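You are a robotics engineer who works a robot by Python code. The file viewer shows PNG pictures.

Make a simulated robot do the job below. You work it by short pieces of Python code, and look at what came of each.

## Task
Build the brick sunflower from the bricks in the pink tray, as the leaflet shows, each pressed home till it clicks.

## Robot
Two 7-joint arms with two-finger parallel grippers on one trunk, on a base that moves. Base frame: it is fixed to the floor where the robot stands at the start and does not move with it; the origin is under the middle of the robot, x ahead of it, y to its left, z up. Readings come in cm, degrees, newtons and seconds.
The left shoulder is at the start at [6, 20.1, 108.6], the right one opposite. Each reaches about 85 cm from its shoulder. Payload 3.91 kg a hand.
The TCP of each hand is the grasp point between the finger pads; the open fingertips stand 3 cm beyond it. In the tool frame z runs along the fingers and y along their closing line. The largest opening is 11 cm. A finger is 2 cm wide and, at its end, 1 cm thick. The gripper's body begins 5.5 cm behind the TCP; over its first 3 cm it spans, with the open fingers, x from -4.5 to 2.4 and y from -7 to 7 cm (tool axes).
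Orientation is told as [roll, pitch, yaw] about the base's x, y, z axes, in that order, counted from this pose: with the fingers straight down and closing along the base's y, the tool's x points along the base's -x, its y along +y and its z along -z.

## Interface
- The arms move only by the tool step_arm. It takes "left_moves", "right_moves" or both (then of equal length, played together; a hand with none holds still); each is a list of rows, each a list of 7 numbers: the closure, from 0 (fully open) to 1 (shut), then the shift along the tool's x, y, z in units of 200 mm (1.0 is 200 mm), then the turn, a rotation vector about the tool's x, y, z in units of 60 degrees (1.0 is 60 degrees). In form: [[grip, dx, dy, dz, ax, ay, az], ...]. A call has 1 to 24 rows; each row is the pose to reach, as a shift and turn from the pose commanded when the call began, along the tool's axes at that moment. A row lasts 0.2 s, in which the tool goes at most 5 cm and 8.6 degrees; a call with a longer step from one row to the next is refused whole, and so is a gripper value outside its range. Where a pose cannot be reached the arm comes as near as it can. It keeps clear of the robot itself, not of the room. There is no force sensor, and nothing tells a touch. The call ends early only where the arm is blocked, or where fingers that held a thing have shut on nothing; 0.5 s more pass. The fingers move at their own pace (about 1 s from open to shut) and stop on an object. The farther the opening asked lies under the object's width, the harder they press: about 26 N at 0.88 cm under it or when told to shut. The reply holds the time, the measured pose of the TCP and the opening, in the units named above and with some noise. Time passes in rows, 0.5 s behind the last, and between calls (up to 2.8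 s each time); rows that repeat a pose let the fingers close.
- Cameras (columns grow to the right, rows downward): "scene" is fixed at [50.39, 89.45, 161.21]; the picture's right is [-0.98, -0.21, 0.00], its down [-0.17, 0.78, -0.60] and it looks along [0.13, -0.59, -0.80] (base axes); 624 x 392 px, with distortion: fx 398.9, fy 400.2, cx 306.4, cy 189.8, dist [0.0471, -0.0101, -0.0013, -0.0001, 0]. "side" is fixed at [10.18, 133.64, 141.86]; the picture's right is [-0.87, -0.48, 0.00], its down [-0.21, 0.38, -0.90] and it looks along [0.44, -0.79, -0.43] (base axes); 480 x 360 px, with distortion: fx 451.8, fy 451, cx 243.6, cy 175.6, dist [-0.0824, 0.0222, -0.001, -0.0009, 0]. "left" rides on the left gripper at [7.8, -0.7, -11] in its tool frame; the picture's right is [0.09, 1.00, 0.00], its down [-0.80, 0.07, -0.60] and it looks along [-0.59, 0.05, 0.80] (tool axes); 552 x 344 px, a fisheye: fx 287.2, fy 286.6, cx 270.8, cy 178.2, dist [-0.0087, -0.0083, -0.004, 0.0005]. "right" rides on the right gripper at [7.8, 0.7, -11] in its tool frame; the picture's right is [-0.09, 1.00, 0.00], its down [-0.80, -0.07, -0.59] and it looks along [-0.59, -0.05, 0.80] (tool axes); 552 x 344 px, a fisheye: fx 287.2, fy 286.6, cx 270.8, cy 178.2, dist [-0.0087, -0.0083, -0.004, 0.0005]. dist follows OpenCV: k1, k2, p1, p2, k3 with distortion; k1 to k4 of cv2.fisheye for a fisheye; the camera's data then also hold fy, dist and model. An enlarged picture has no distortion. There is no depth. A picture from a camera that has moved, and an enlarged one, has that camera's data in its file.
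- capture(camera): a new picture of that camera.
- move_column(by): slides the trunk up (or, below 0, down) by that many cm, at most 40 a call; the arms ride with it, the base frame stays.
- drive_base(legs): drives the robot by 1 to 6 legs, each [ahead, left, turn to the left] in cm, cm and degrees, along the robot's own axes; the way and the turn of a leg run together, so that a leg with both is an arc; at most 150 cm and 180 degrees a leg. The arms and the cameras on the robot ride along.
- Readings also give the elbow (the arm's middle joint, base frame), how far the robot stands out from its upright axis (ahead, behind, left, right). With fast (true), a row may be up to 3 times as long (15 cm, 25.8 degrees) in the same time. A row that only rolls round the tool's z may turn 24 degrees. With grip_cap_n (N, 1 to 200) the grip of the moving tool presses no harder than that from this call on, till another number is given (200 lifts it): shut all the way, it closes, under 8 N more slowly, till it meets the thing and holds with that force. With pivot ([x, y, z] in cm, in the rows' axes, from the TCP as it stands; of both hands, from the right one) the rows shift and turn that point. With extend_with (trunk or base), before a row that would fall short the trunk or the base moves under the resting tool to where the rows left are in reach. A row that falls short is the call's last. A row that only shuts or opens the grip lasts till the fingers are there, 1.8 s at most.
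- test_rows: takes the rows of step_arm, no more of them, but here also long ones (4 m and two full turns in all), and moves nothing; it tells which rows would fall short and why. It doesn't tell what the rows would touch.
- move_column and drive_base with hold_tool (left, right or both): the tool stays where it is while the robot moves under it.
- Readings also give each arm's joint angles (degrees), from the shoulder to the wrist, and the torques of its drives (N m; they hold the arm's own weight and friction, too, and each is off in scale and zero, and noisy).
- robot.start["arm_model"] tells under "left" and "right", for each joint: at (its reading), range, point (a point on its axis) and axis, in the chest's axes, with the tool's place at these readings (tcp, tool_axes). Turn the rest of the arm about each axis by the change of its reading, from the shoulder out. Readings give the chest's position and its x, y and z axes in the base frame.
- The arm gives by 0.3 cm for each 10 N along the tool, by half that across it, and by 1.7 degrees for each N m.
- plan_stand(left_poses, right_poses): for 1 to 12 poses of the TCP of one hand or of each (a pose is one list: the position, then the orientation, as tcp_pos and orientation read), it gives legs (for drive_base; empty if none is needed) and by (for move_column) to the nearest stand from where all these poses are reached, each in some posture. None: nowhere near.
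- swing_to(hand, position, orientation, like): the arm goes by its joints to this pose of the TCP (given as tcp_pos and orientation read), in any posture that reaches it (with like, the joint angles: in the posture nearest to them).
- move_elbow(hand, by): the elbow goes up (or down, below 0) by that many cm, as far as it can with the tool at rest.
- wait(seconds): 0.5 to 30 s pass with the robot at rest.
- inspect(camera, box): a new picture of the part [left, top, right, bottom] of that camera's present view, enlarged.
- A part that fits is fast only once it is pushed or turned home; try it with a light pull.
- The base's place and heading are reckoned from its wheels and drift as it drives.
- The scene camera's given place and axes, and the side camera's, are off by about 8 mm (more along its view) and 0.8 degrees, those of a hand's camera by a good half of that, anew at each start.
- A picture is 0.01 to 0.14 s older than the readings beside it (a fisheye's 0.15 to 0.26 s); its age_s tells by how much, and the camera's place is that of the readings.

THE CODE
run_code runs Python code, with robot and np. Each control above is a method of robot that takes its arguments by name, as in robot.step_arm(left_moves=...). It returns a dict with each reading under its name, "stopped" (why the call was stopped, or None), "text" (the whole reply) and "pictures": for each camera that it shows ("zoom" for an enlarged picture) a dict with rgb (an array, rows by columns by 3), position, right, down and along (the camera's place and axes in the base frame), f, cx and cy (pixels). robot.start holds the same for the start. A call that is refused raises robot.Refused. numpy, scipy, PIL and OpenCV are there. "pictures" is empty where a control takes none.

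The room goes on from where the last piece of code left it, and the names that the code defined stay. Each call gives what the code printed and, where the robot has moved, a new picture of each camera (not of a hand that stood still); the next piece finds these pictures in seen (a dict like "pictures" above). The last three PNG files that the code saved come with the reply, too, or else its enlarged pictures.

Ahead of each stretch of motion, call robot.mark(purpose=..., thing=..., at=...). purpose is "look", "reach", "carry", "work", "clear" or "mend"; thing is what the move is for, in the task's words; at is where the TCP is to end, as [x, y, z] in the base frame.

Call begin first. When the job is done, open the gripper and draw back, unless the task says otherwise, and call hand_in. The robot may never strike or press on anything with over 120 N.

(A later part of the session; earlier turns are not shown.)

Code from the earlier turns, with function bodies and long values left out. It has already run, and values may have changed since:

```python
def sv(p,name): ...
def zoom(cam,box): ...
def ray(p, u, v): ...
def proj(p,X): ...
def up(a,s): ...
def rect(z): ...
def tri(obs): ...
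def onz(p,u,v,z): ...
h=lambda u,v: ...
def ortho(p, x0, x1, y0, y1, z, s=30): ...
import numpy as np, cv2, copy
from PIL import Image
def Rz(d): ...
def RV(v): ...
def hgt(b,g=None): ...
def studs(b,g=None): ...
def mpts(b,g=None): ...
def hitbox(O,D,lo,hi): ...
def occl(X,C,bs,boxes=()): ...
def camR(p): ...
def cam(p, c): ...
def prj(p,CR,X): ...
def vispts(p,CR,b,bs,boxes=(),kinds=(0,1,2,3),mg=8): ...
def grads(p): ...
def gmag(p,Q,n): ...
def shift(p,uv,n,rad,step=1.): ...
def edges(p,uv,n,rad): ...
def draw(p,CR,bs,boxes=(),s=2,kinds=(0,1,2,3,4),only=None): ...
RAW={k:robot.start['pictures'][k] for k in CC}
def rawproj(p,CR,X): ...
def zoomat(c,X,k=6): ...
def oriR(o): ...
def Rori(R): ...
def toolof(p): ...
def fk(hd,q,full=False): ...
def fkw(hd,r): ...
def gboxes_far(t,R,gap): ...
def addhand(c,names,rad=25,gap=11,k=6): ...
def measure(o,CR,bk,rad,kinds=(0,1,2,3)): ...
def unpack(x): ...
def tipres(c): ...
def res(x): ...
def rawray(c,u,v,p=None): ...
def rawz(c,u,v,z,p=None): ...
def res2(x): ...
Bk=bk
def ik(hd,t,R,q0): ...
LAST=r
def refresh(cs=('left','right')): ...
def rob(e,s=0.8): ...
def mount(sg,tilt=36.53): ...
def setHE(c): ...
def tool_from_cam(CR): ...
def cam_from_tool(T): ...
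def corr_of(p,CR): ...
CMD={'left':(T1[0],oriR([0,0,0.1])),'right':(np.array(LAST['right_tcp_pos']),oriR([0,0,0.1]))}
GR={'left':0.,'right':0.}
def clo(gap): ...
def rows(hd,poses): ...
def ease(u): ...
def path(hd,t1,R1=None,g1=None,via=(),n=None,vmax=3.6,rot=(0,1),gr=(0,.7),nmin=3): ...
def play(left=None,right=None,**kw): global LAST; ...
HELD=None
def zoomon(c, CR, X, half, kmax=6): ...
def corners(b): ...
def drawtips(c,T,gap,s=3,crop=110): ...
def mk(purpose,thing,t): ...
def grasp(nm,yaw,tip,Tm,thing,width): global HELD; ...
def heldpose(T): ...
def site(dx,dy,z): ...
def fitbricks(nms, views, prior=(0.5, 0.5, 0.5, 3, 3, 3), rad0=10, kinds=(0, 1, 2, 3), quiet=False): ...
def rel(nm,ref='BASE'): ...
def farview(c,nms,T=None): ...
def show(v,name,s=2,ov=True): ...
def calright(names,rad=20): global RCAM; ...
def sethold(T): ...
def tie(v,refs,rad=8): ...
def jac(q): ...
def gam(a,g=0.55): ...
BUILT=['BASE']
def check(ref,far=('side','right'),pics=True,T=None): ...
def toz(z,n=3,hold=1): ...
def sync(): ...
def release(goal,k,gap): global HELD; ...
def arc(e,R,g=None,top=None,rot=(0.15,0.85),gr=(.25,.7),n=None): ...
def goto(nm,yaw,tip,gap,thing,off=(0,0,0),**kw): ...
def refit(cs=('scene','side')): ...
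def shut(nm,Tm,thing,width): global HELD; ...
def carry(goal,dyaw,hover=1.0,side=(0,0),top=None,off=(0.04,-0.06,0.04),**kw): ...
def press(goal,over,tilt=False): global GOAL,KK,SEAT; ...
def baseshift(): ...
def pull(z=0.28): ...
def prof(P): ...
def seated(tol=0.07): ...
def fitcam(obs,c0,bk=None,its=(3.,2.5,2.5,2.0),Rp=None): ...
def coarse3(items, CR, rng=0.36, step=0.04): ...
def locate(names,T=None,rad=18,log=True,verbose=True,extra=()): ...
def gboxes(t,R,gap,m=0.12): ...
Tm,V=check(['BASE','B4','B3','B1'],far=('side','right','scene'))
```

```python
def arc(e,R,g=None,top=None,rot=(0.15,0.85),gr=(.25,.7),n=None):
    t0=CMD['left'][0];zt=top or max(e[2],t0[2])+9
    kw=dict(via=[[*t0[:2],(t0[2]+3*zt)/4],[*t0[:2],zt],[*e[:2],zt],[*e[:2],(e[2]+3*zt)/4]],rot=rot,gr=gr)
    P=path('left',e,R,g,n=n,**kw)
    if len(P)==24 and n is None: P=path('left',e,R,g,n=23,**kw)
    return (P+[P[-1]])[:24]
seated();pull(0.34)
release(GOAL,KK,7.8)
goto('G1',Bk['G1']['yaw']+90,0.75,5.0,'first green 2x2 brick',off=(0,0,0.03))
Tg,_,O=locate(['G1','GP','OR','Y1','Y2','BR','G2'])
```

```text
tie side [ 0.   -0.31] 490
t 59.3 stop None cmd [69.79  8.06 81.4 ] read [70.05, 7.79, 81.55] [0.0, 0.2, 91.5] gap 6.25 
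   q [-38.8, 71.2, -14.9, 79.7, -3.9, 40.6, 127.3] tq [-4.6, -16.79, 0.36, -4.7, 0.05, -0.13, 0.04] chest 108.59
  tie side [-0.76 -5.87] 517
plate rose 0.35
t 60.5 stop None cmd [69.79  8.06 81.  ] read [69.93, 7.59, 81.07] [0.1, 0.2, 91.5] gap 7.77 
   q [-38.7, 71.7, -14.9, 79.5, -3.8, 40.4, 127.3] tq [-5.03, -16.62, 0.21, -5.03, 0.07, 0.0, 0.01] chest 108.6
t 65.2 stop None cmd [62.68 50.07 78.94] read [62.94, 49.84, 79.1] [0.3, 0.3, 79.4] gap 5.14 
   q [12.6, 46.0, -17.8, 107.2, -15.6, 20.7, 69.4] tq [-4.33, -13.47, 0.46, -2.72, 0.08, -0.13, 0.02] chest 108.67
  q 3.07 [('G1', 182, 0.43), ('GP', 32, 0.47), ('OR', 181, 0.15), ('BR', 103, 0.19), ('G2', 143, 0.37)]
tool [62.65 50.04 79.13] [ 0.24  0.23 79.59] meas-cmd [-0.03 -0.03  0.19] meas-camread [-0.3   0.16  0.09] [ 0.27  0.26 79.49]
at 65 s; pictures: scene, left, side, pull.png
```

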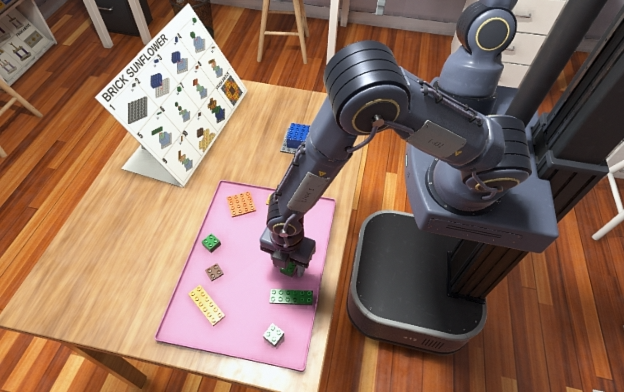

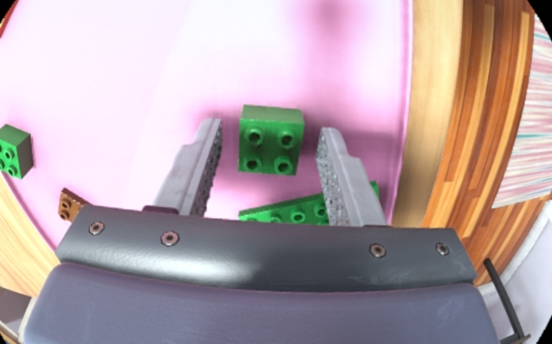

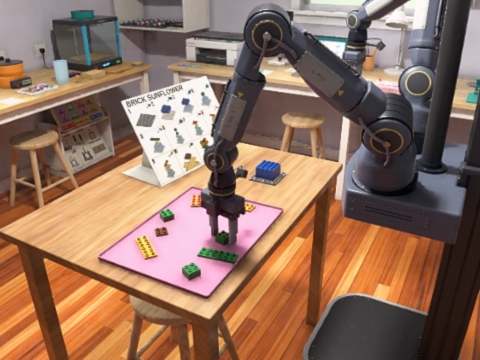

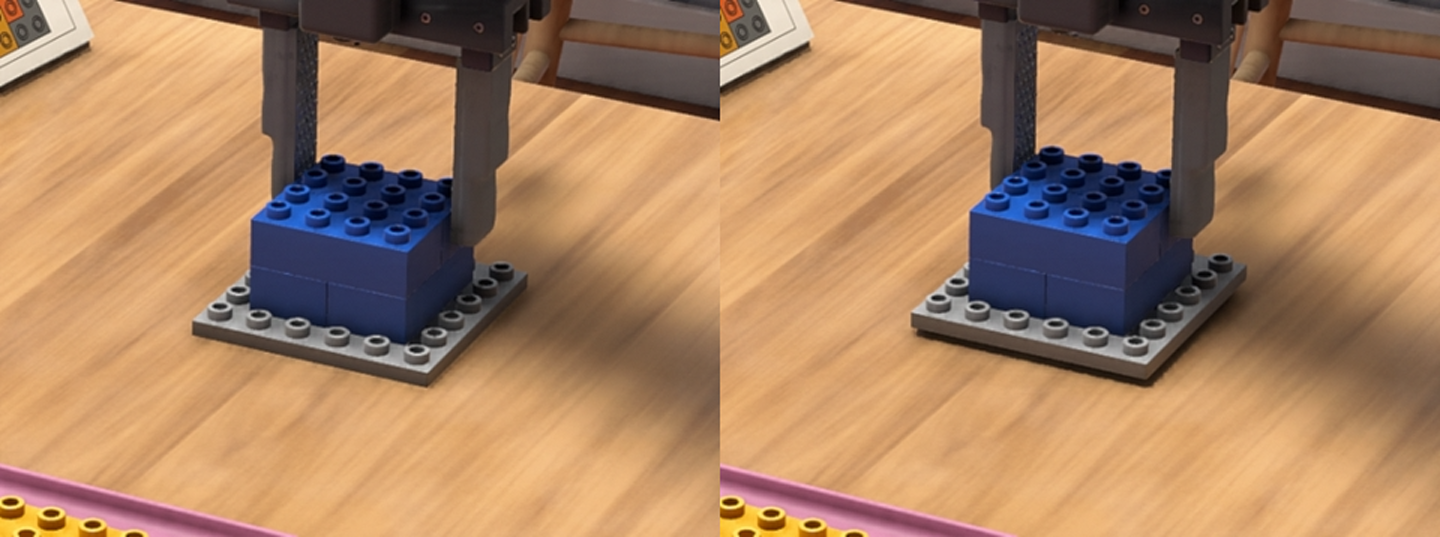

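```python
V=refit(('side',))
shut('G1',Tg,'first green 2x2 brick',3.2)
carry([0,0,4.48],90,off=(0,-0.1,0.08))
Tm,V=check(['B2','BASE','B4'],T=CMD['left'],far=('side','right','scene'))
```

```text
fit BASE [ 0.04 -0.01 -0.   -0.    0.   -0.03] [('side', 'BASE', 338, 0.36), ('side', 'B1', 11, 0.98), ('side', 'B3', 69, 0.55), ('side', 'B4', 234, 0.41), ('side', 'B2', 305, 0.47)]
base [69.77  9.6  74.79] 1.75
t 66.4 stop None cmd [62.68 50.07 78.94] read [62.87, 49.76, 79.18] [-0.1, 0.0, 79.4] gap 3.07 
   q [12.4, 45.9, -18.0, 107.7, -15.6, 20.0, 69.5] tq [-3.98, -12.67, 0.88, -2.48, 0.12, 0.02, -0.01] chest 108.67
  held [-0.05  0.    3.91]
t 71.4 stop None cmd [69.77  9.65 84.1 ] read [69.87, 9.17, 84.23] [-0.1, 0.0, 91.4] gap 3.07 
   q [-38.0, 66.3, -14.0, 82.9, -6.3, 42.0, 127.6] tq [-5.11, -16.8, 0.35, -4.61, 0.08, -0.11, 0.04] chest 108.52
  q 2.43 [('B2', 233, 0.31), ('BASE', 441, 0.58)]
tool [69.77  9.41 84.17] [-0.15  0.14 91.49] meas-cmd [ 0.01 -0.24  0.06] meas-camread [-0.14  0.25 -0.04] [-0.13  0.11 91.41]
  left only [array([ 0.02, -0.13,  5.6 ]), array([-0.04, -0.08, -0.36]), np.float64(-0.0)]
  tie side [-0.09  0.21] 1107
  tie right [1.82 0.19] 1010
  tie scene [-0.1   0.44] 1101
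  fit G1 [-0.01  0.02 -0.03  0.07  0.21  0.13] [('left', 'G1', 149, 0.43), ('side', 'G1', 134, 0.55), ('right', 'G1', 113, 0.3), ('scene', 'G1', 147, 0.56)]
  all [array([ 0.01, -0.11,  5.57]), array([ 0.03,  0.13, -0.23]), np.float64(-0.0)]
  in hand [-0.09  0.    3.8 ]
at 71 s; pictures: scene, left, side, a.png, b.png, c.png
```

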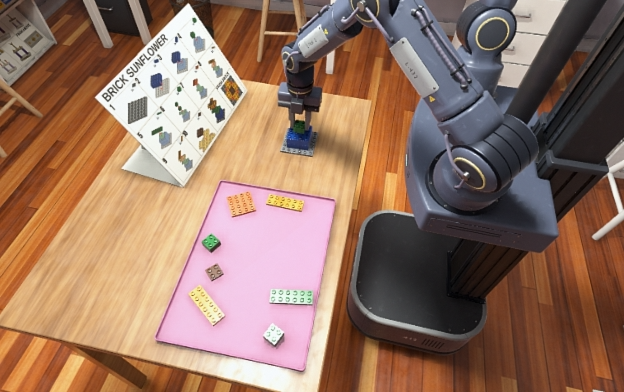

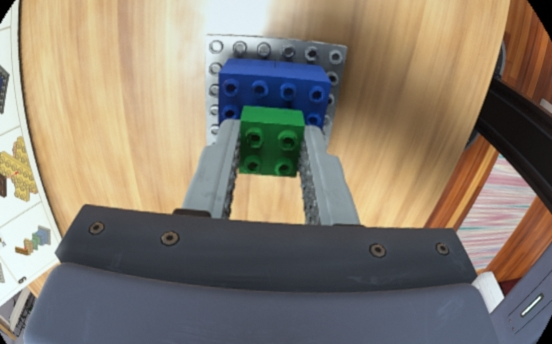

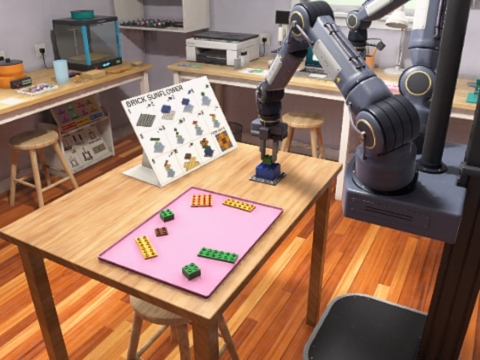

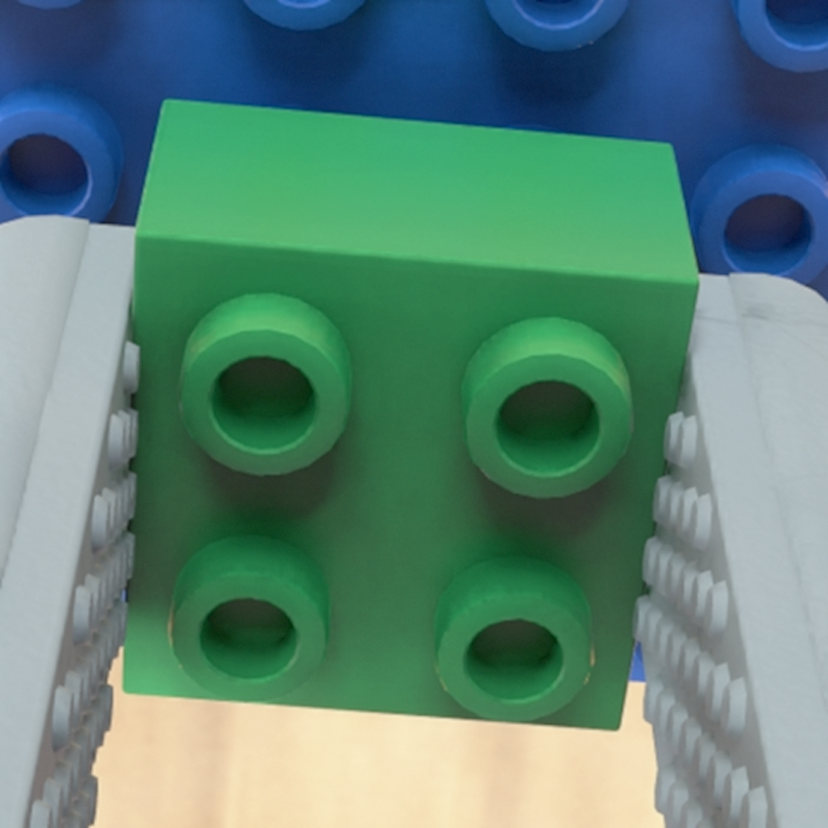

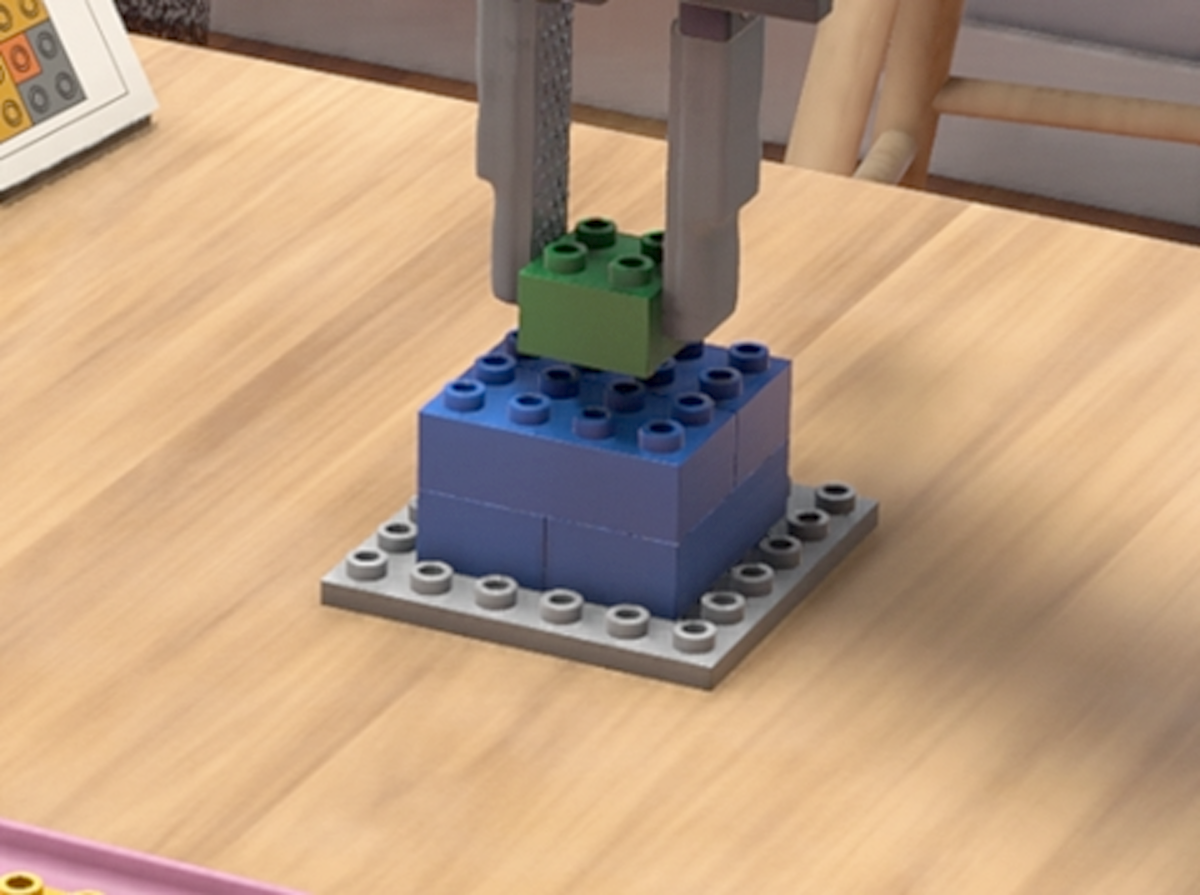

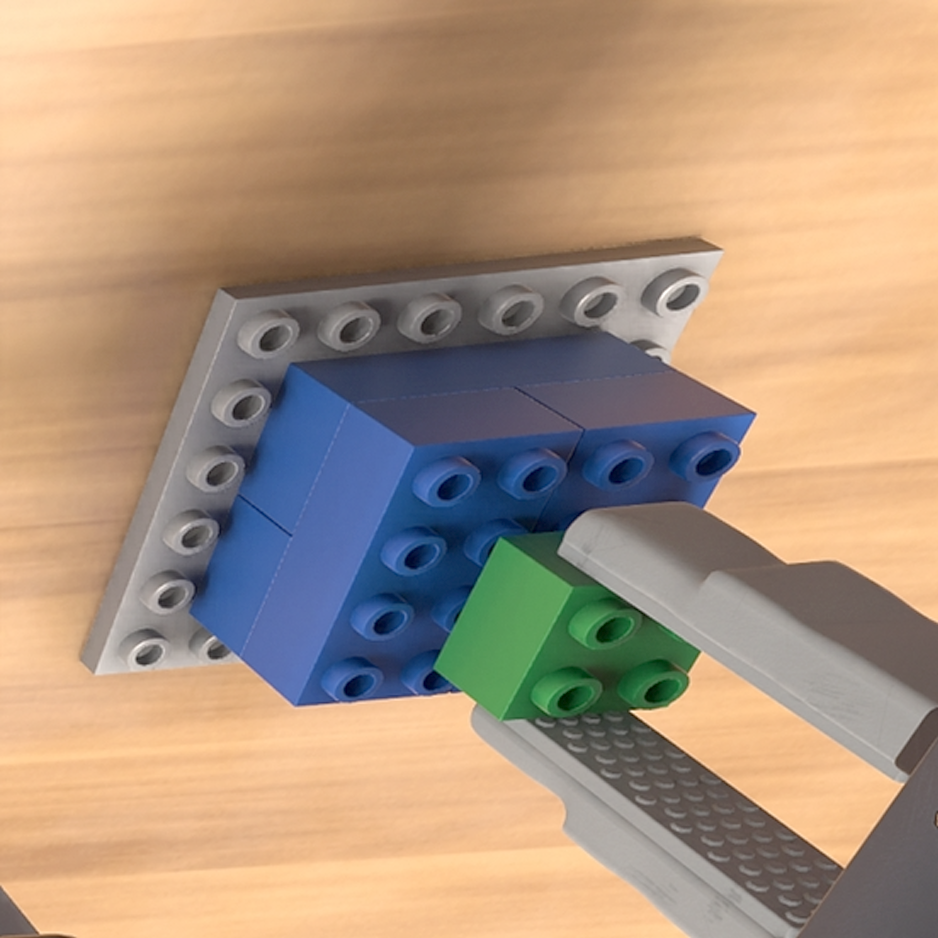

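```python
press([0,0,4.48],1.0)
Tm,V=check(['B2','BASE'],far=('side','right','scene'),pics=False);seated()
pull()
release(GOAL,KK,5.0)
goto('GP',Bk['GP']['yaw'],0.4,5.0,'green 2x6 plate',off=(0,0,0.1))
Tg,_,O=locate(['GP','G3','OR','Y1','Y2','BR','G2'])
```

```text
t 73.3 stop None cmd [69.76  9.76 82.01] read [69.97, 9.25, 83.19] [-0.1, 0.0, 92.0] gap 3.07 
   q [-37.5, 67.9, -14.1, 82.2, -6.0, 41.0, 127.7] tq [-1.82, -5.42, 0.52, -2.01, 0.19, -1.13, -0.02] chest 108.7
  q 2.25 [('B2', 210, 0.35), ('BASE', 422, 0.58)]
tool [69.76  9.52 83.07] [-0.15  0.24 91.86] meas-cmd [ 0.01 -0.24  1.06] meas-camread [-0.16  0.3  -0.09] [-0.15  0.2  91.86]
  left only [array([ 0.01, -0.02,  4.5 ]), array([-0.02, -0.1 , -0.  ]), np.float64(-0.0)]
  tie side [0.05 0.16] 930
  tie right [0.2  1.13] 903
  tie scene [0.02 0.34] 997
  fit G1 [-0.    0.01 -0.02 -0.06  0.11  0.07] [('left', 'G1', 153, 0.35), ('side', 'G1', 133, 0.35), ('right', 'G1', 113, 0.16), ('scene', 'G1', 148, 0.17)]
  all [array([ 0.01, -0.01,  4.48]), array([-0.07,  0.01,  0.06]), np.float64(0.0)]
  in hand [-0.09 -0.    3.8 ]
  tie side [0.11 0.17] 516
t 74.4 stop None cmd [69.76  9.76 83.29] read [69.98, 9.39, 83.31] [0.0, -0.1, 92.0] gap 3.07 
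   q [-37.7, 67.4, -14.4, 82.8, -5.9, 41.0, 127.6] tq [-4.78, -16.62, 0.3, -5.19, 0.08, 0.05, -0.05] chest 108.59
  tie side [-0.72 -1.03] 516
plate rose 0.07
Traceback (most recent call last):
  File "code38", line 4, in <module>
    pull()
    ~~~~^^
  File "code28", line 8, in pull
    assert rise>0.1,'not holding'
           ^^^^^^^^
AssertionError: not holding
at 74 s; pictures: scene, left, side, pull.png
```

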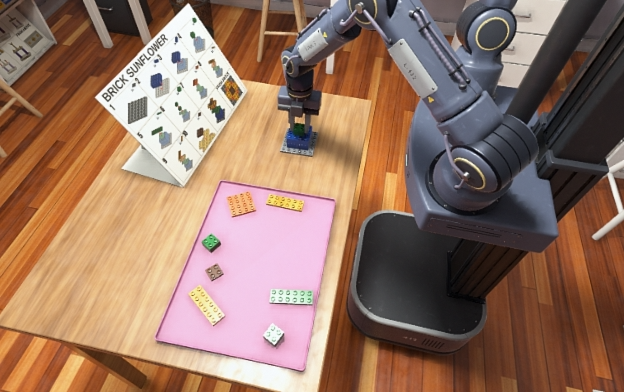

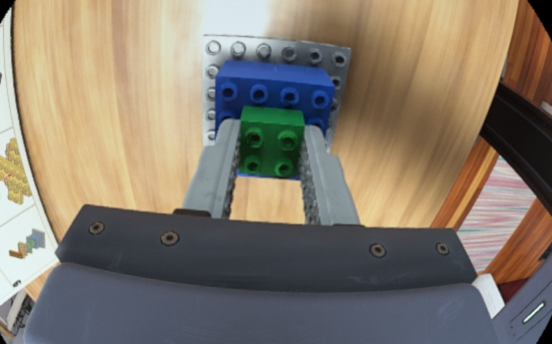

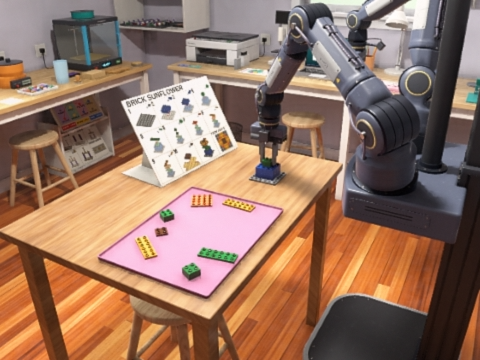

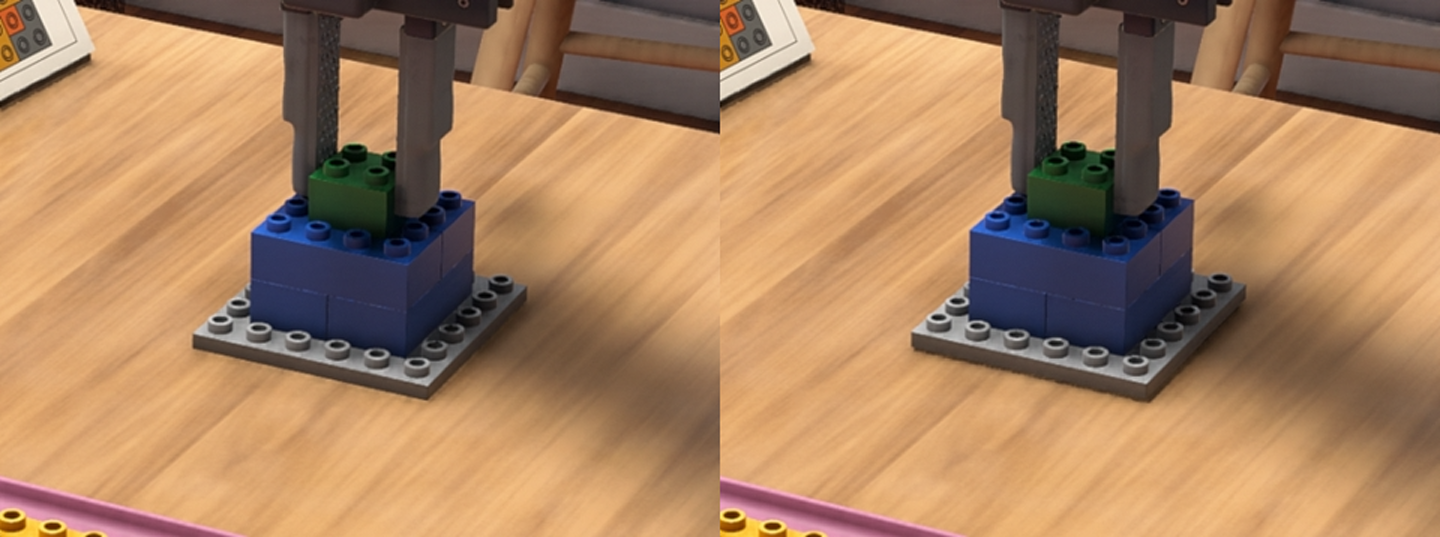

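```python
def pullcmp():
    b=Bk[HELD['b']];b['pos']=site(*GOAL);b['R']=Bk['BASE']['R']@Rz(KK)
    v=farview('side',BUILT+[HELD['b']]);o=[]
    for k in ('BASE',HELD['b']):
        w=tie(v,[k],10);o.append([w[0]['cx']-v[0]['cx'],w[0]['cy']-v[0]['cy']])
    return np.array(o),v
print(pullcmp()[0])
Tm,V=check(['B2','BASE'],far=('side','right','scene'),pics=False)
```

```text
tie side [-0.72 -1.03] 516
  tie side [-0.9  -1.33] 130
[[-0.72471002 -1.02923855]
 [-0.90309689 -1.3336412 ]]
  q 2.3 [('B2', 208, 0.33), ('BASE', 421, 0.54)]
tool [69.77  9.51 83.07] [-0.05  0.12 91.86] meas-cmd [ 0.01 -0.24 -0.22] meas-camread [-0.21  0.12 -0.18] [ 0.    0.08 91.94]
  left only [array([ 0.01, -0.02,  4.5 ]), array([ 0.1 , -0.01, -0.02]), np.float64(-0.0)]
  tie side [-0.78 -1.04] 931
  tie right [7.17 0.31] 903
  tie scene [-0.56  0.26] 997
  fit G1 [-0.    0.   -0.01 -0.13  0.06  0.04] [('left', 'G1', 157, 0.31), ('side', 'G1', 131, 0.32), ('right', 'G1', 117, 0.6), ('scene', 'G1', 150, 0.15)]
  all [array([ 0.01, -0.01,  4.5 ]), array([-0.02,  0.05,  0.03]), np.float64(0.0)]
  in hand [-0.08 -0.01  3.78]
at 74 s; pictures: 363_zoom.png, 365_zoom.png, 366_zoom.png
```

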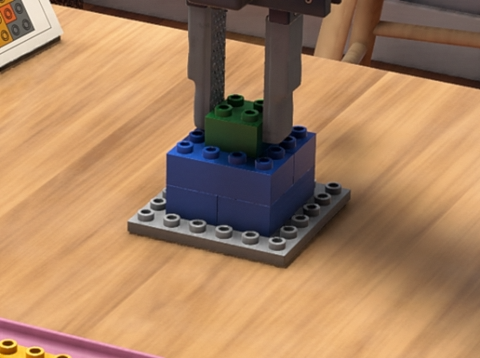

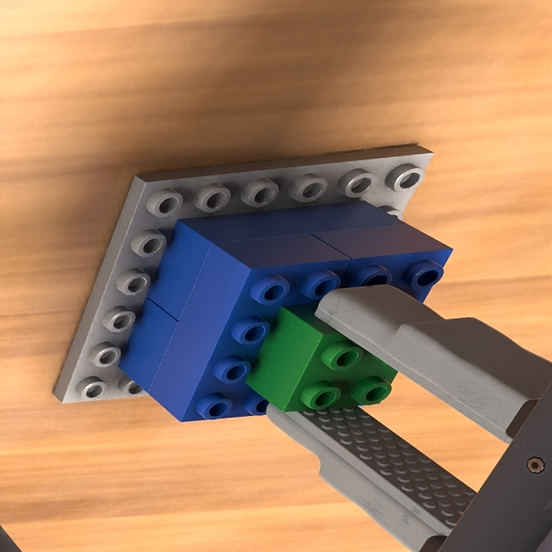

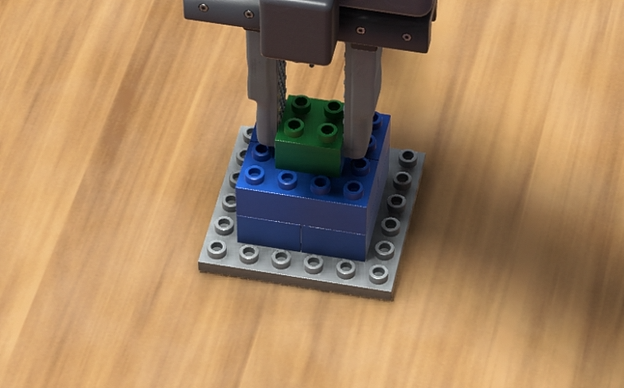

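```python
def pull(z=0.38):
    s0,v0=pullcmp();mk('work',HELD['thing'],SEAT+[0,0,z]);play(toz(z,3,0));s1,v1=pullcmp()
    rise=-(s1-s0)[:,1]/16.0;print('plate, part rose',np.round(rise,2))
    Image.fromarray(up(np.hstack([v0[0]['rgb'],v1[0]['rgb']]),1.5)).save('pull.png')
    assert rise[0]>0.06 and abs(rise[1]-rise[0])<0.05,'not holding'
release(GOAL,KK,5.0)
goto('GP',Bk['GP']['yaw'],0.4,5.0,'green 2x6 plate',off=(0,0,0.1))
Tg,_,O=locate(['GP','G3','OR','Y1','Y2','BR','G2'])
V=refit(('side',))
zA,im=drawtips('side',Tg,LAST['left_finger_gap'],2);Image.fromarray(im).save('a.png')
```

```text
t 75.4 stop None cmd [69.76  9.76 82.95] read [69.79, 9.42, 83.02] [0.0, -0.1, 92.0] gap 5.04 
   q [-37.7, 67.8, -14.4, 82.7, -5.9, 40.8, 127.6] tq [-5.02, -16.48, 0.52, -4.71, 0.08, -0.08, 0.01] chest 108.6
t 80.4 stop None cmd [60.43 56.57 78.52] read [60.68, 56.39, 78.59] [-0.2, 0.0, 10.8] gap 5.04 
   q [32.7, 42.9, -4.2, 104.8, -33.7, 24.3, 5.2] tq [-3.02, -13.85, 1.5, -2.97, 0.14, -0.03, -0.04] chest 108.56
  q 2.32 [('GP', 497, 0.34), ('G3', 103, 0.3), ('OR', 546, 0.29), ('Y1', 146, 0.4)]
tool [60.36 56.56 78.56] [-0.21  0.24 10.9 ] meas-cmd [-0.07 -0.01  0.04] meas-camread [-0.25  0.21  0.04] [-0.11  0.16 10.81]
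  fit BASE [-0.01  0.13  0.   -0.    0.    0.14] [('side', 'BASE', 516, 0.36), ('side', 'B1', 32, 0.86), ('side', 'B3', 71, 0.63), ('side', 'B4', 273, 0.41), ('side', 'B2', 118, 0.28), ('side', 'G1', 199, 0.32)]
base [69.75  9.73 74.79] 1.88
side [[482.4, 277.2], [391.7, 417.5], [570.5, 293.8], [482.9, 435.4]]
at 80 s; pictures: scene, left, side, a.png
```

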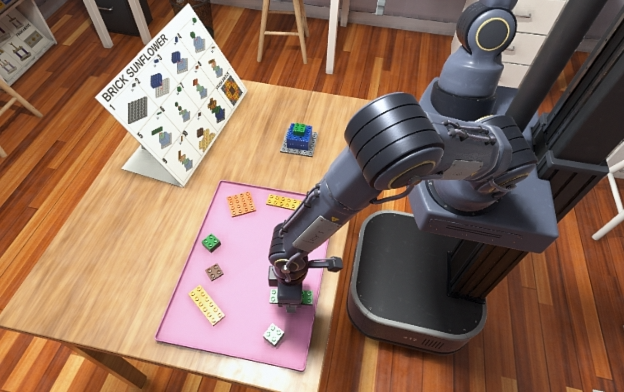

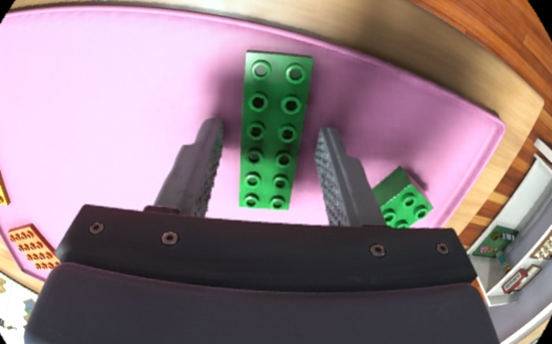

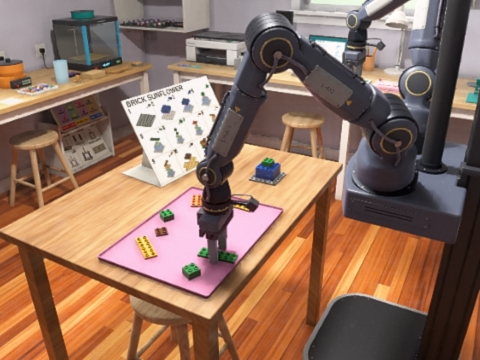

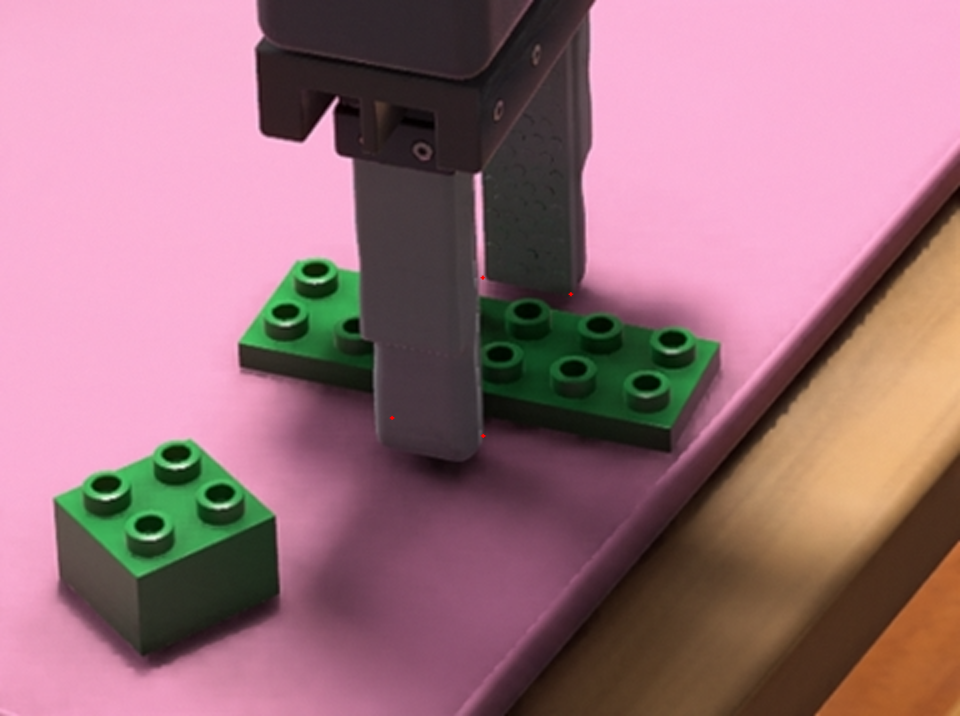

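```python
def shutlow(nm,Tm,thing,width,tip=0.12):
    global HELD
    b=Bk[nm];d=b['pos']+[0,0,3+tip]-Tm[0];assert np.linalg.norm(d)<0.6
    t0,R=CMD['left'];g=GR['left']
    r=play([(t0+d,R,g),(t0+d,R,1.0)])
    assert abs(r['left_finger_gap']-width+0.15)<0.3,'gap'
    HELD=dict(b=nm,t=np.array([0,0,3+tip]),R=Tm[1].T@b['R'],thing=thing,w=width)
shutlow('GP',Tg,'green 2x6 plate',3.2)
carry([0,0,6.4],90,off=(0,-0.2,0.06),rot=(0.12,0.88))
Tm,V=check(['B2','BASE','G1'],T=CMD['left'],far=('side','right','scene'))
```

```text
t 81.7 stop None cmd [60.49 56.59 78.3 ] read [60.84, 56.34, 78.54] [-0.2, 0.3, 10.7] gap 3.09 
   q [32.8, 43.3, -4.2, 104.3, -33.6, 24.6, 5.1] tq [-3.78, -14.34, 1.47, -2.68, 0.07, -0.02, 0.0] chest 108.56
t 86.9 stop None cmd [69.75  9.93 85.25] read [69.99, 9.6, 85.3] [0.3, -0.1, 91.6] gap 3.09 
   q [-36.6, 64.4, -11.9, 83.0, -9.2, 44.0, 129.3] tq [-4.54, -15.75, 0.85, -5.31, 0.09, 0.0, -0.04] chest 108.42
  q 2.32 [('B2', 186, 0.31), ('BASE', 460, 0.54)]
tool [69.75  9.78 85.24] [ 0.29  0.07 91.69] meas-cmd [-0.   -0.15 -0.01] meas-camread [-0.26  0.17 -0.13] [ 0.31  0.05 91.62]
  left only [array([-0.01,  0.06,  7.38]), array([-0.03,  0.71, -0.3 ]), np.float64(90.0)]
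  tie side [ 0.16 -0.39] 1055
  tie right [0.33 0.01] 951
  tie scene [-0.02  0.11] 1077
  fit GP [ 0.    0.02 -0.03  0.34  0.19 -0.08] [('left', 'GP', 456, 0.39), ('side', 'GP', 324, 0.61), ('right', 'GP', 268, 0.26), ('scene', 'GP', 350, 0.73)]
  all [array([-0.01,  0.08,  7.36]), array([ 0.31,  0.89, -0.38]), np.float64(90.0)]
  in hand [-0.03 -0.01  3.1 ]
at 87 s; pictures: scene, left, side, a.png, b.png, c.png
```

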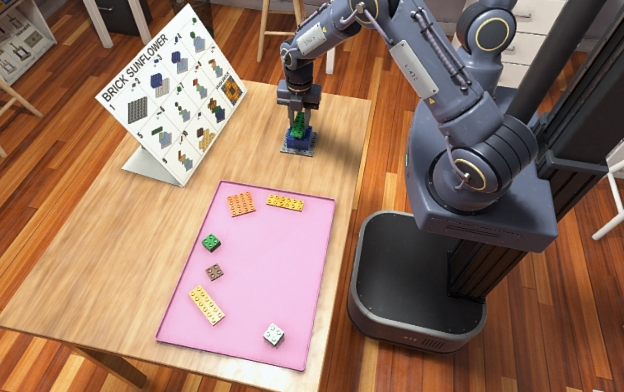

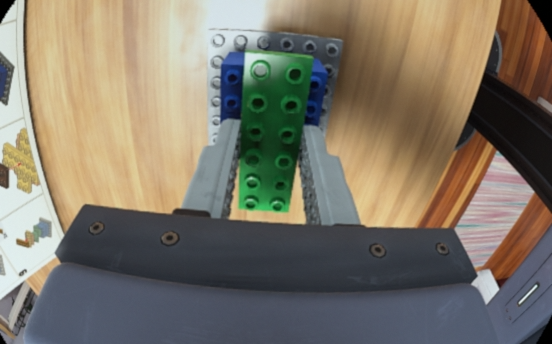

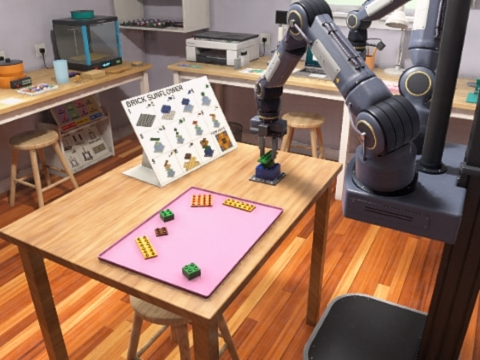

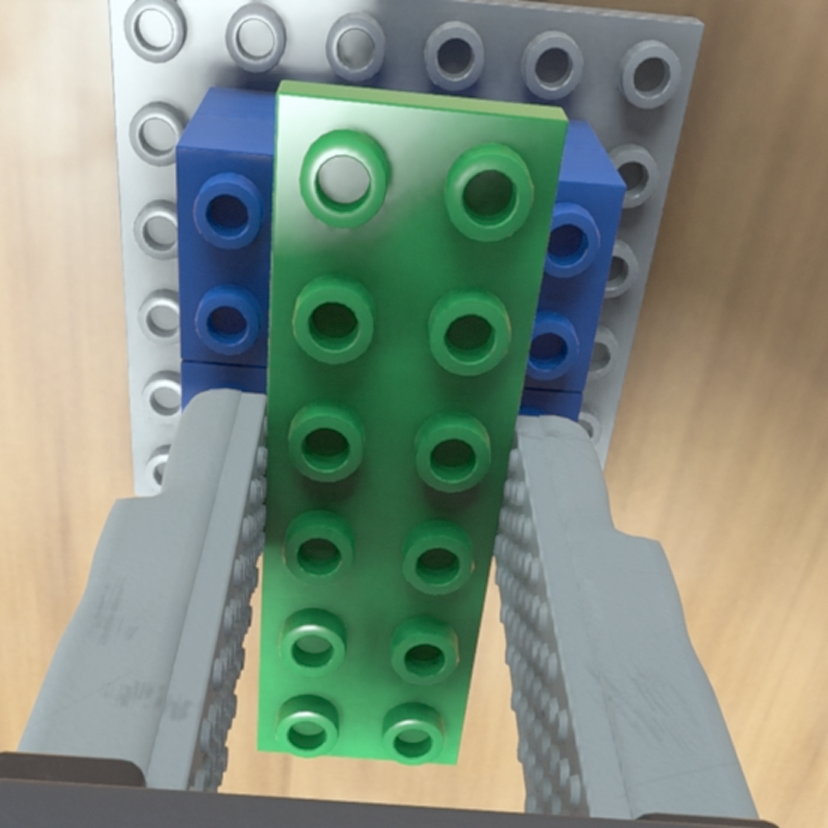

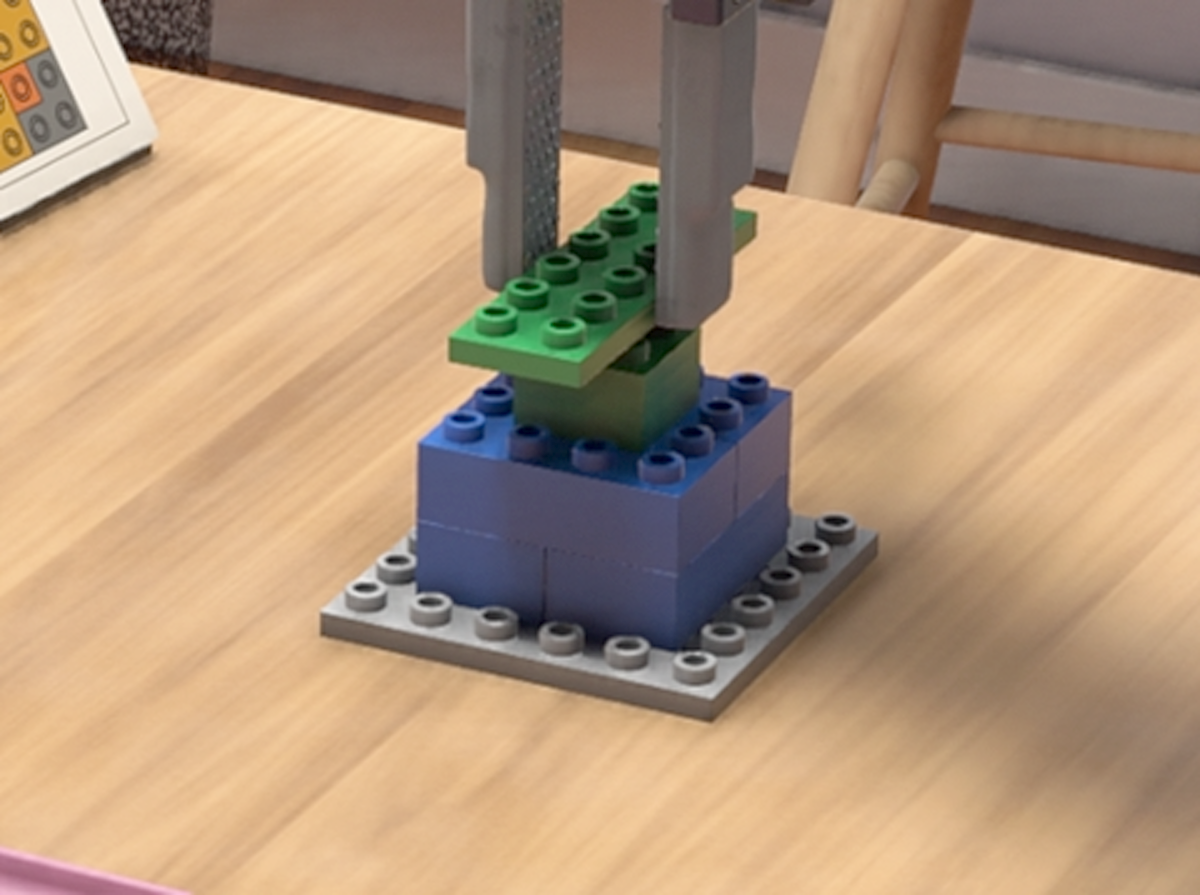

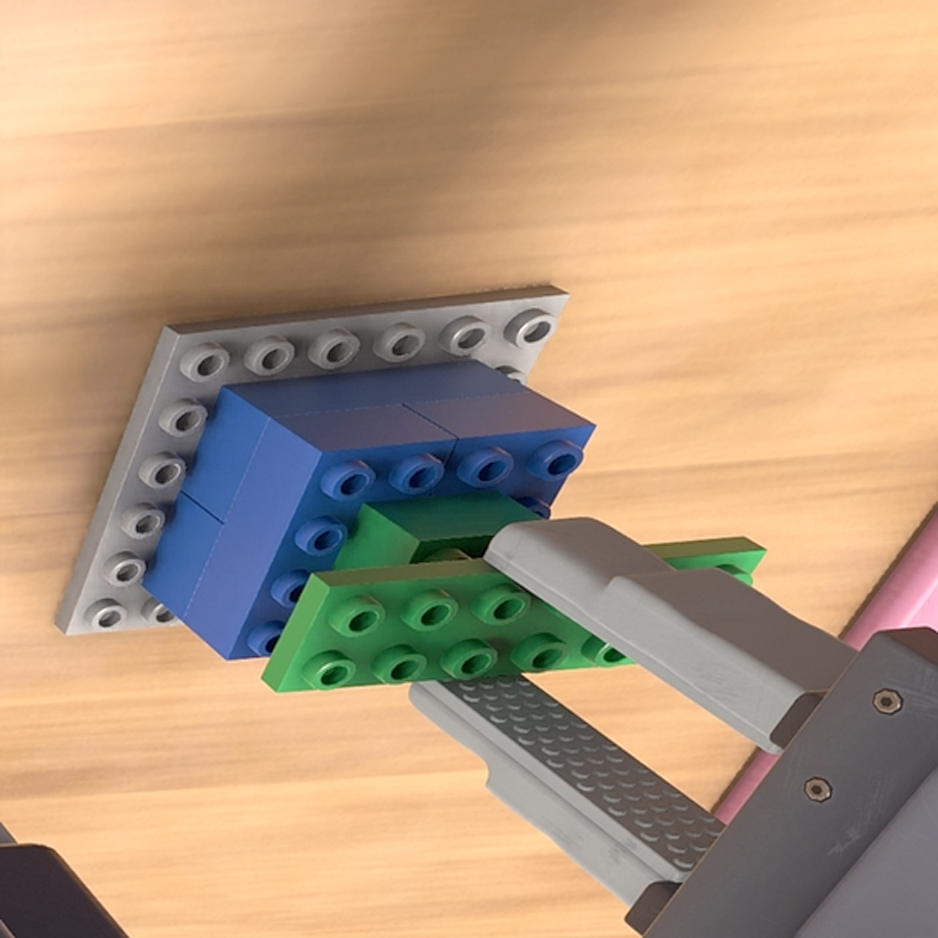

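```python
press([0,0,6.4],1.0)
Tm,V=check(['B2','BASE'],far=('side','right','scene'))
```

```text
t 88.8 stop None cmd [69.76  9.86 83.3 ] read [69.97, 9.52, 84.36] [0.0, -0.1, 92.0] gap 3.09 
   q [-36.7, 65.9, -12.2, 82.6, -9.0, 42.7, 129.8] tq [-1.61, -7.53, -0.45, -1.83, -0.11, -0.97, -0.01] chest 108.5
  q 2.16 [('B2', 170, 0.36), ('BASE', 435, 0.52)]
tool [69.75  9.7  84.28] [-0.13  0.02 92.01] meas-cmd [-0.01 -0.16  0.98] meas-camread [-0.04  0.25 -0.1 ] [-0.09 -0.02 92.12]
  left only [array([ 0.01, -0.03,  6.42]), array([-0.02,  0.22,  0.02]), np.float64(90.0)]
  tie side [ 0.68 -0.68] 982
  tie right [-1.06  0.67] 889
  tie scene [ 0.69 -0.82] 1000
  fit GP [-0.    0.02 -0.03  0.21  0.08  0.02] [('left', 'GP', 459, 0.29), ('side', 'GP', 329, 0.4), ('right', 'GP', 269, 0.24), ('scene', 'GP', 352, 0.14)]
  all [array([ 0.01, -0.01,  6.39]), array([0.19, 0.29, 0.04]), np.float64(90.0)]
  in hand [-0.03 -0.01  3.1 ]
at 89 s; pictures: scene, left, side, a.png, b.png, c.png
```

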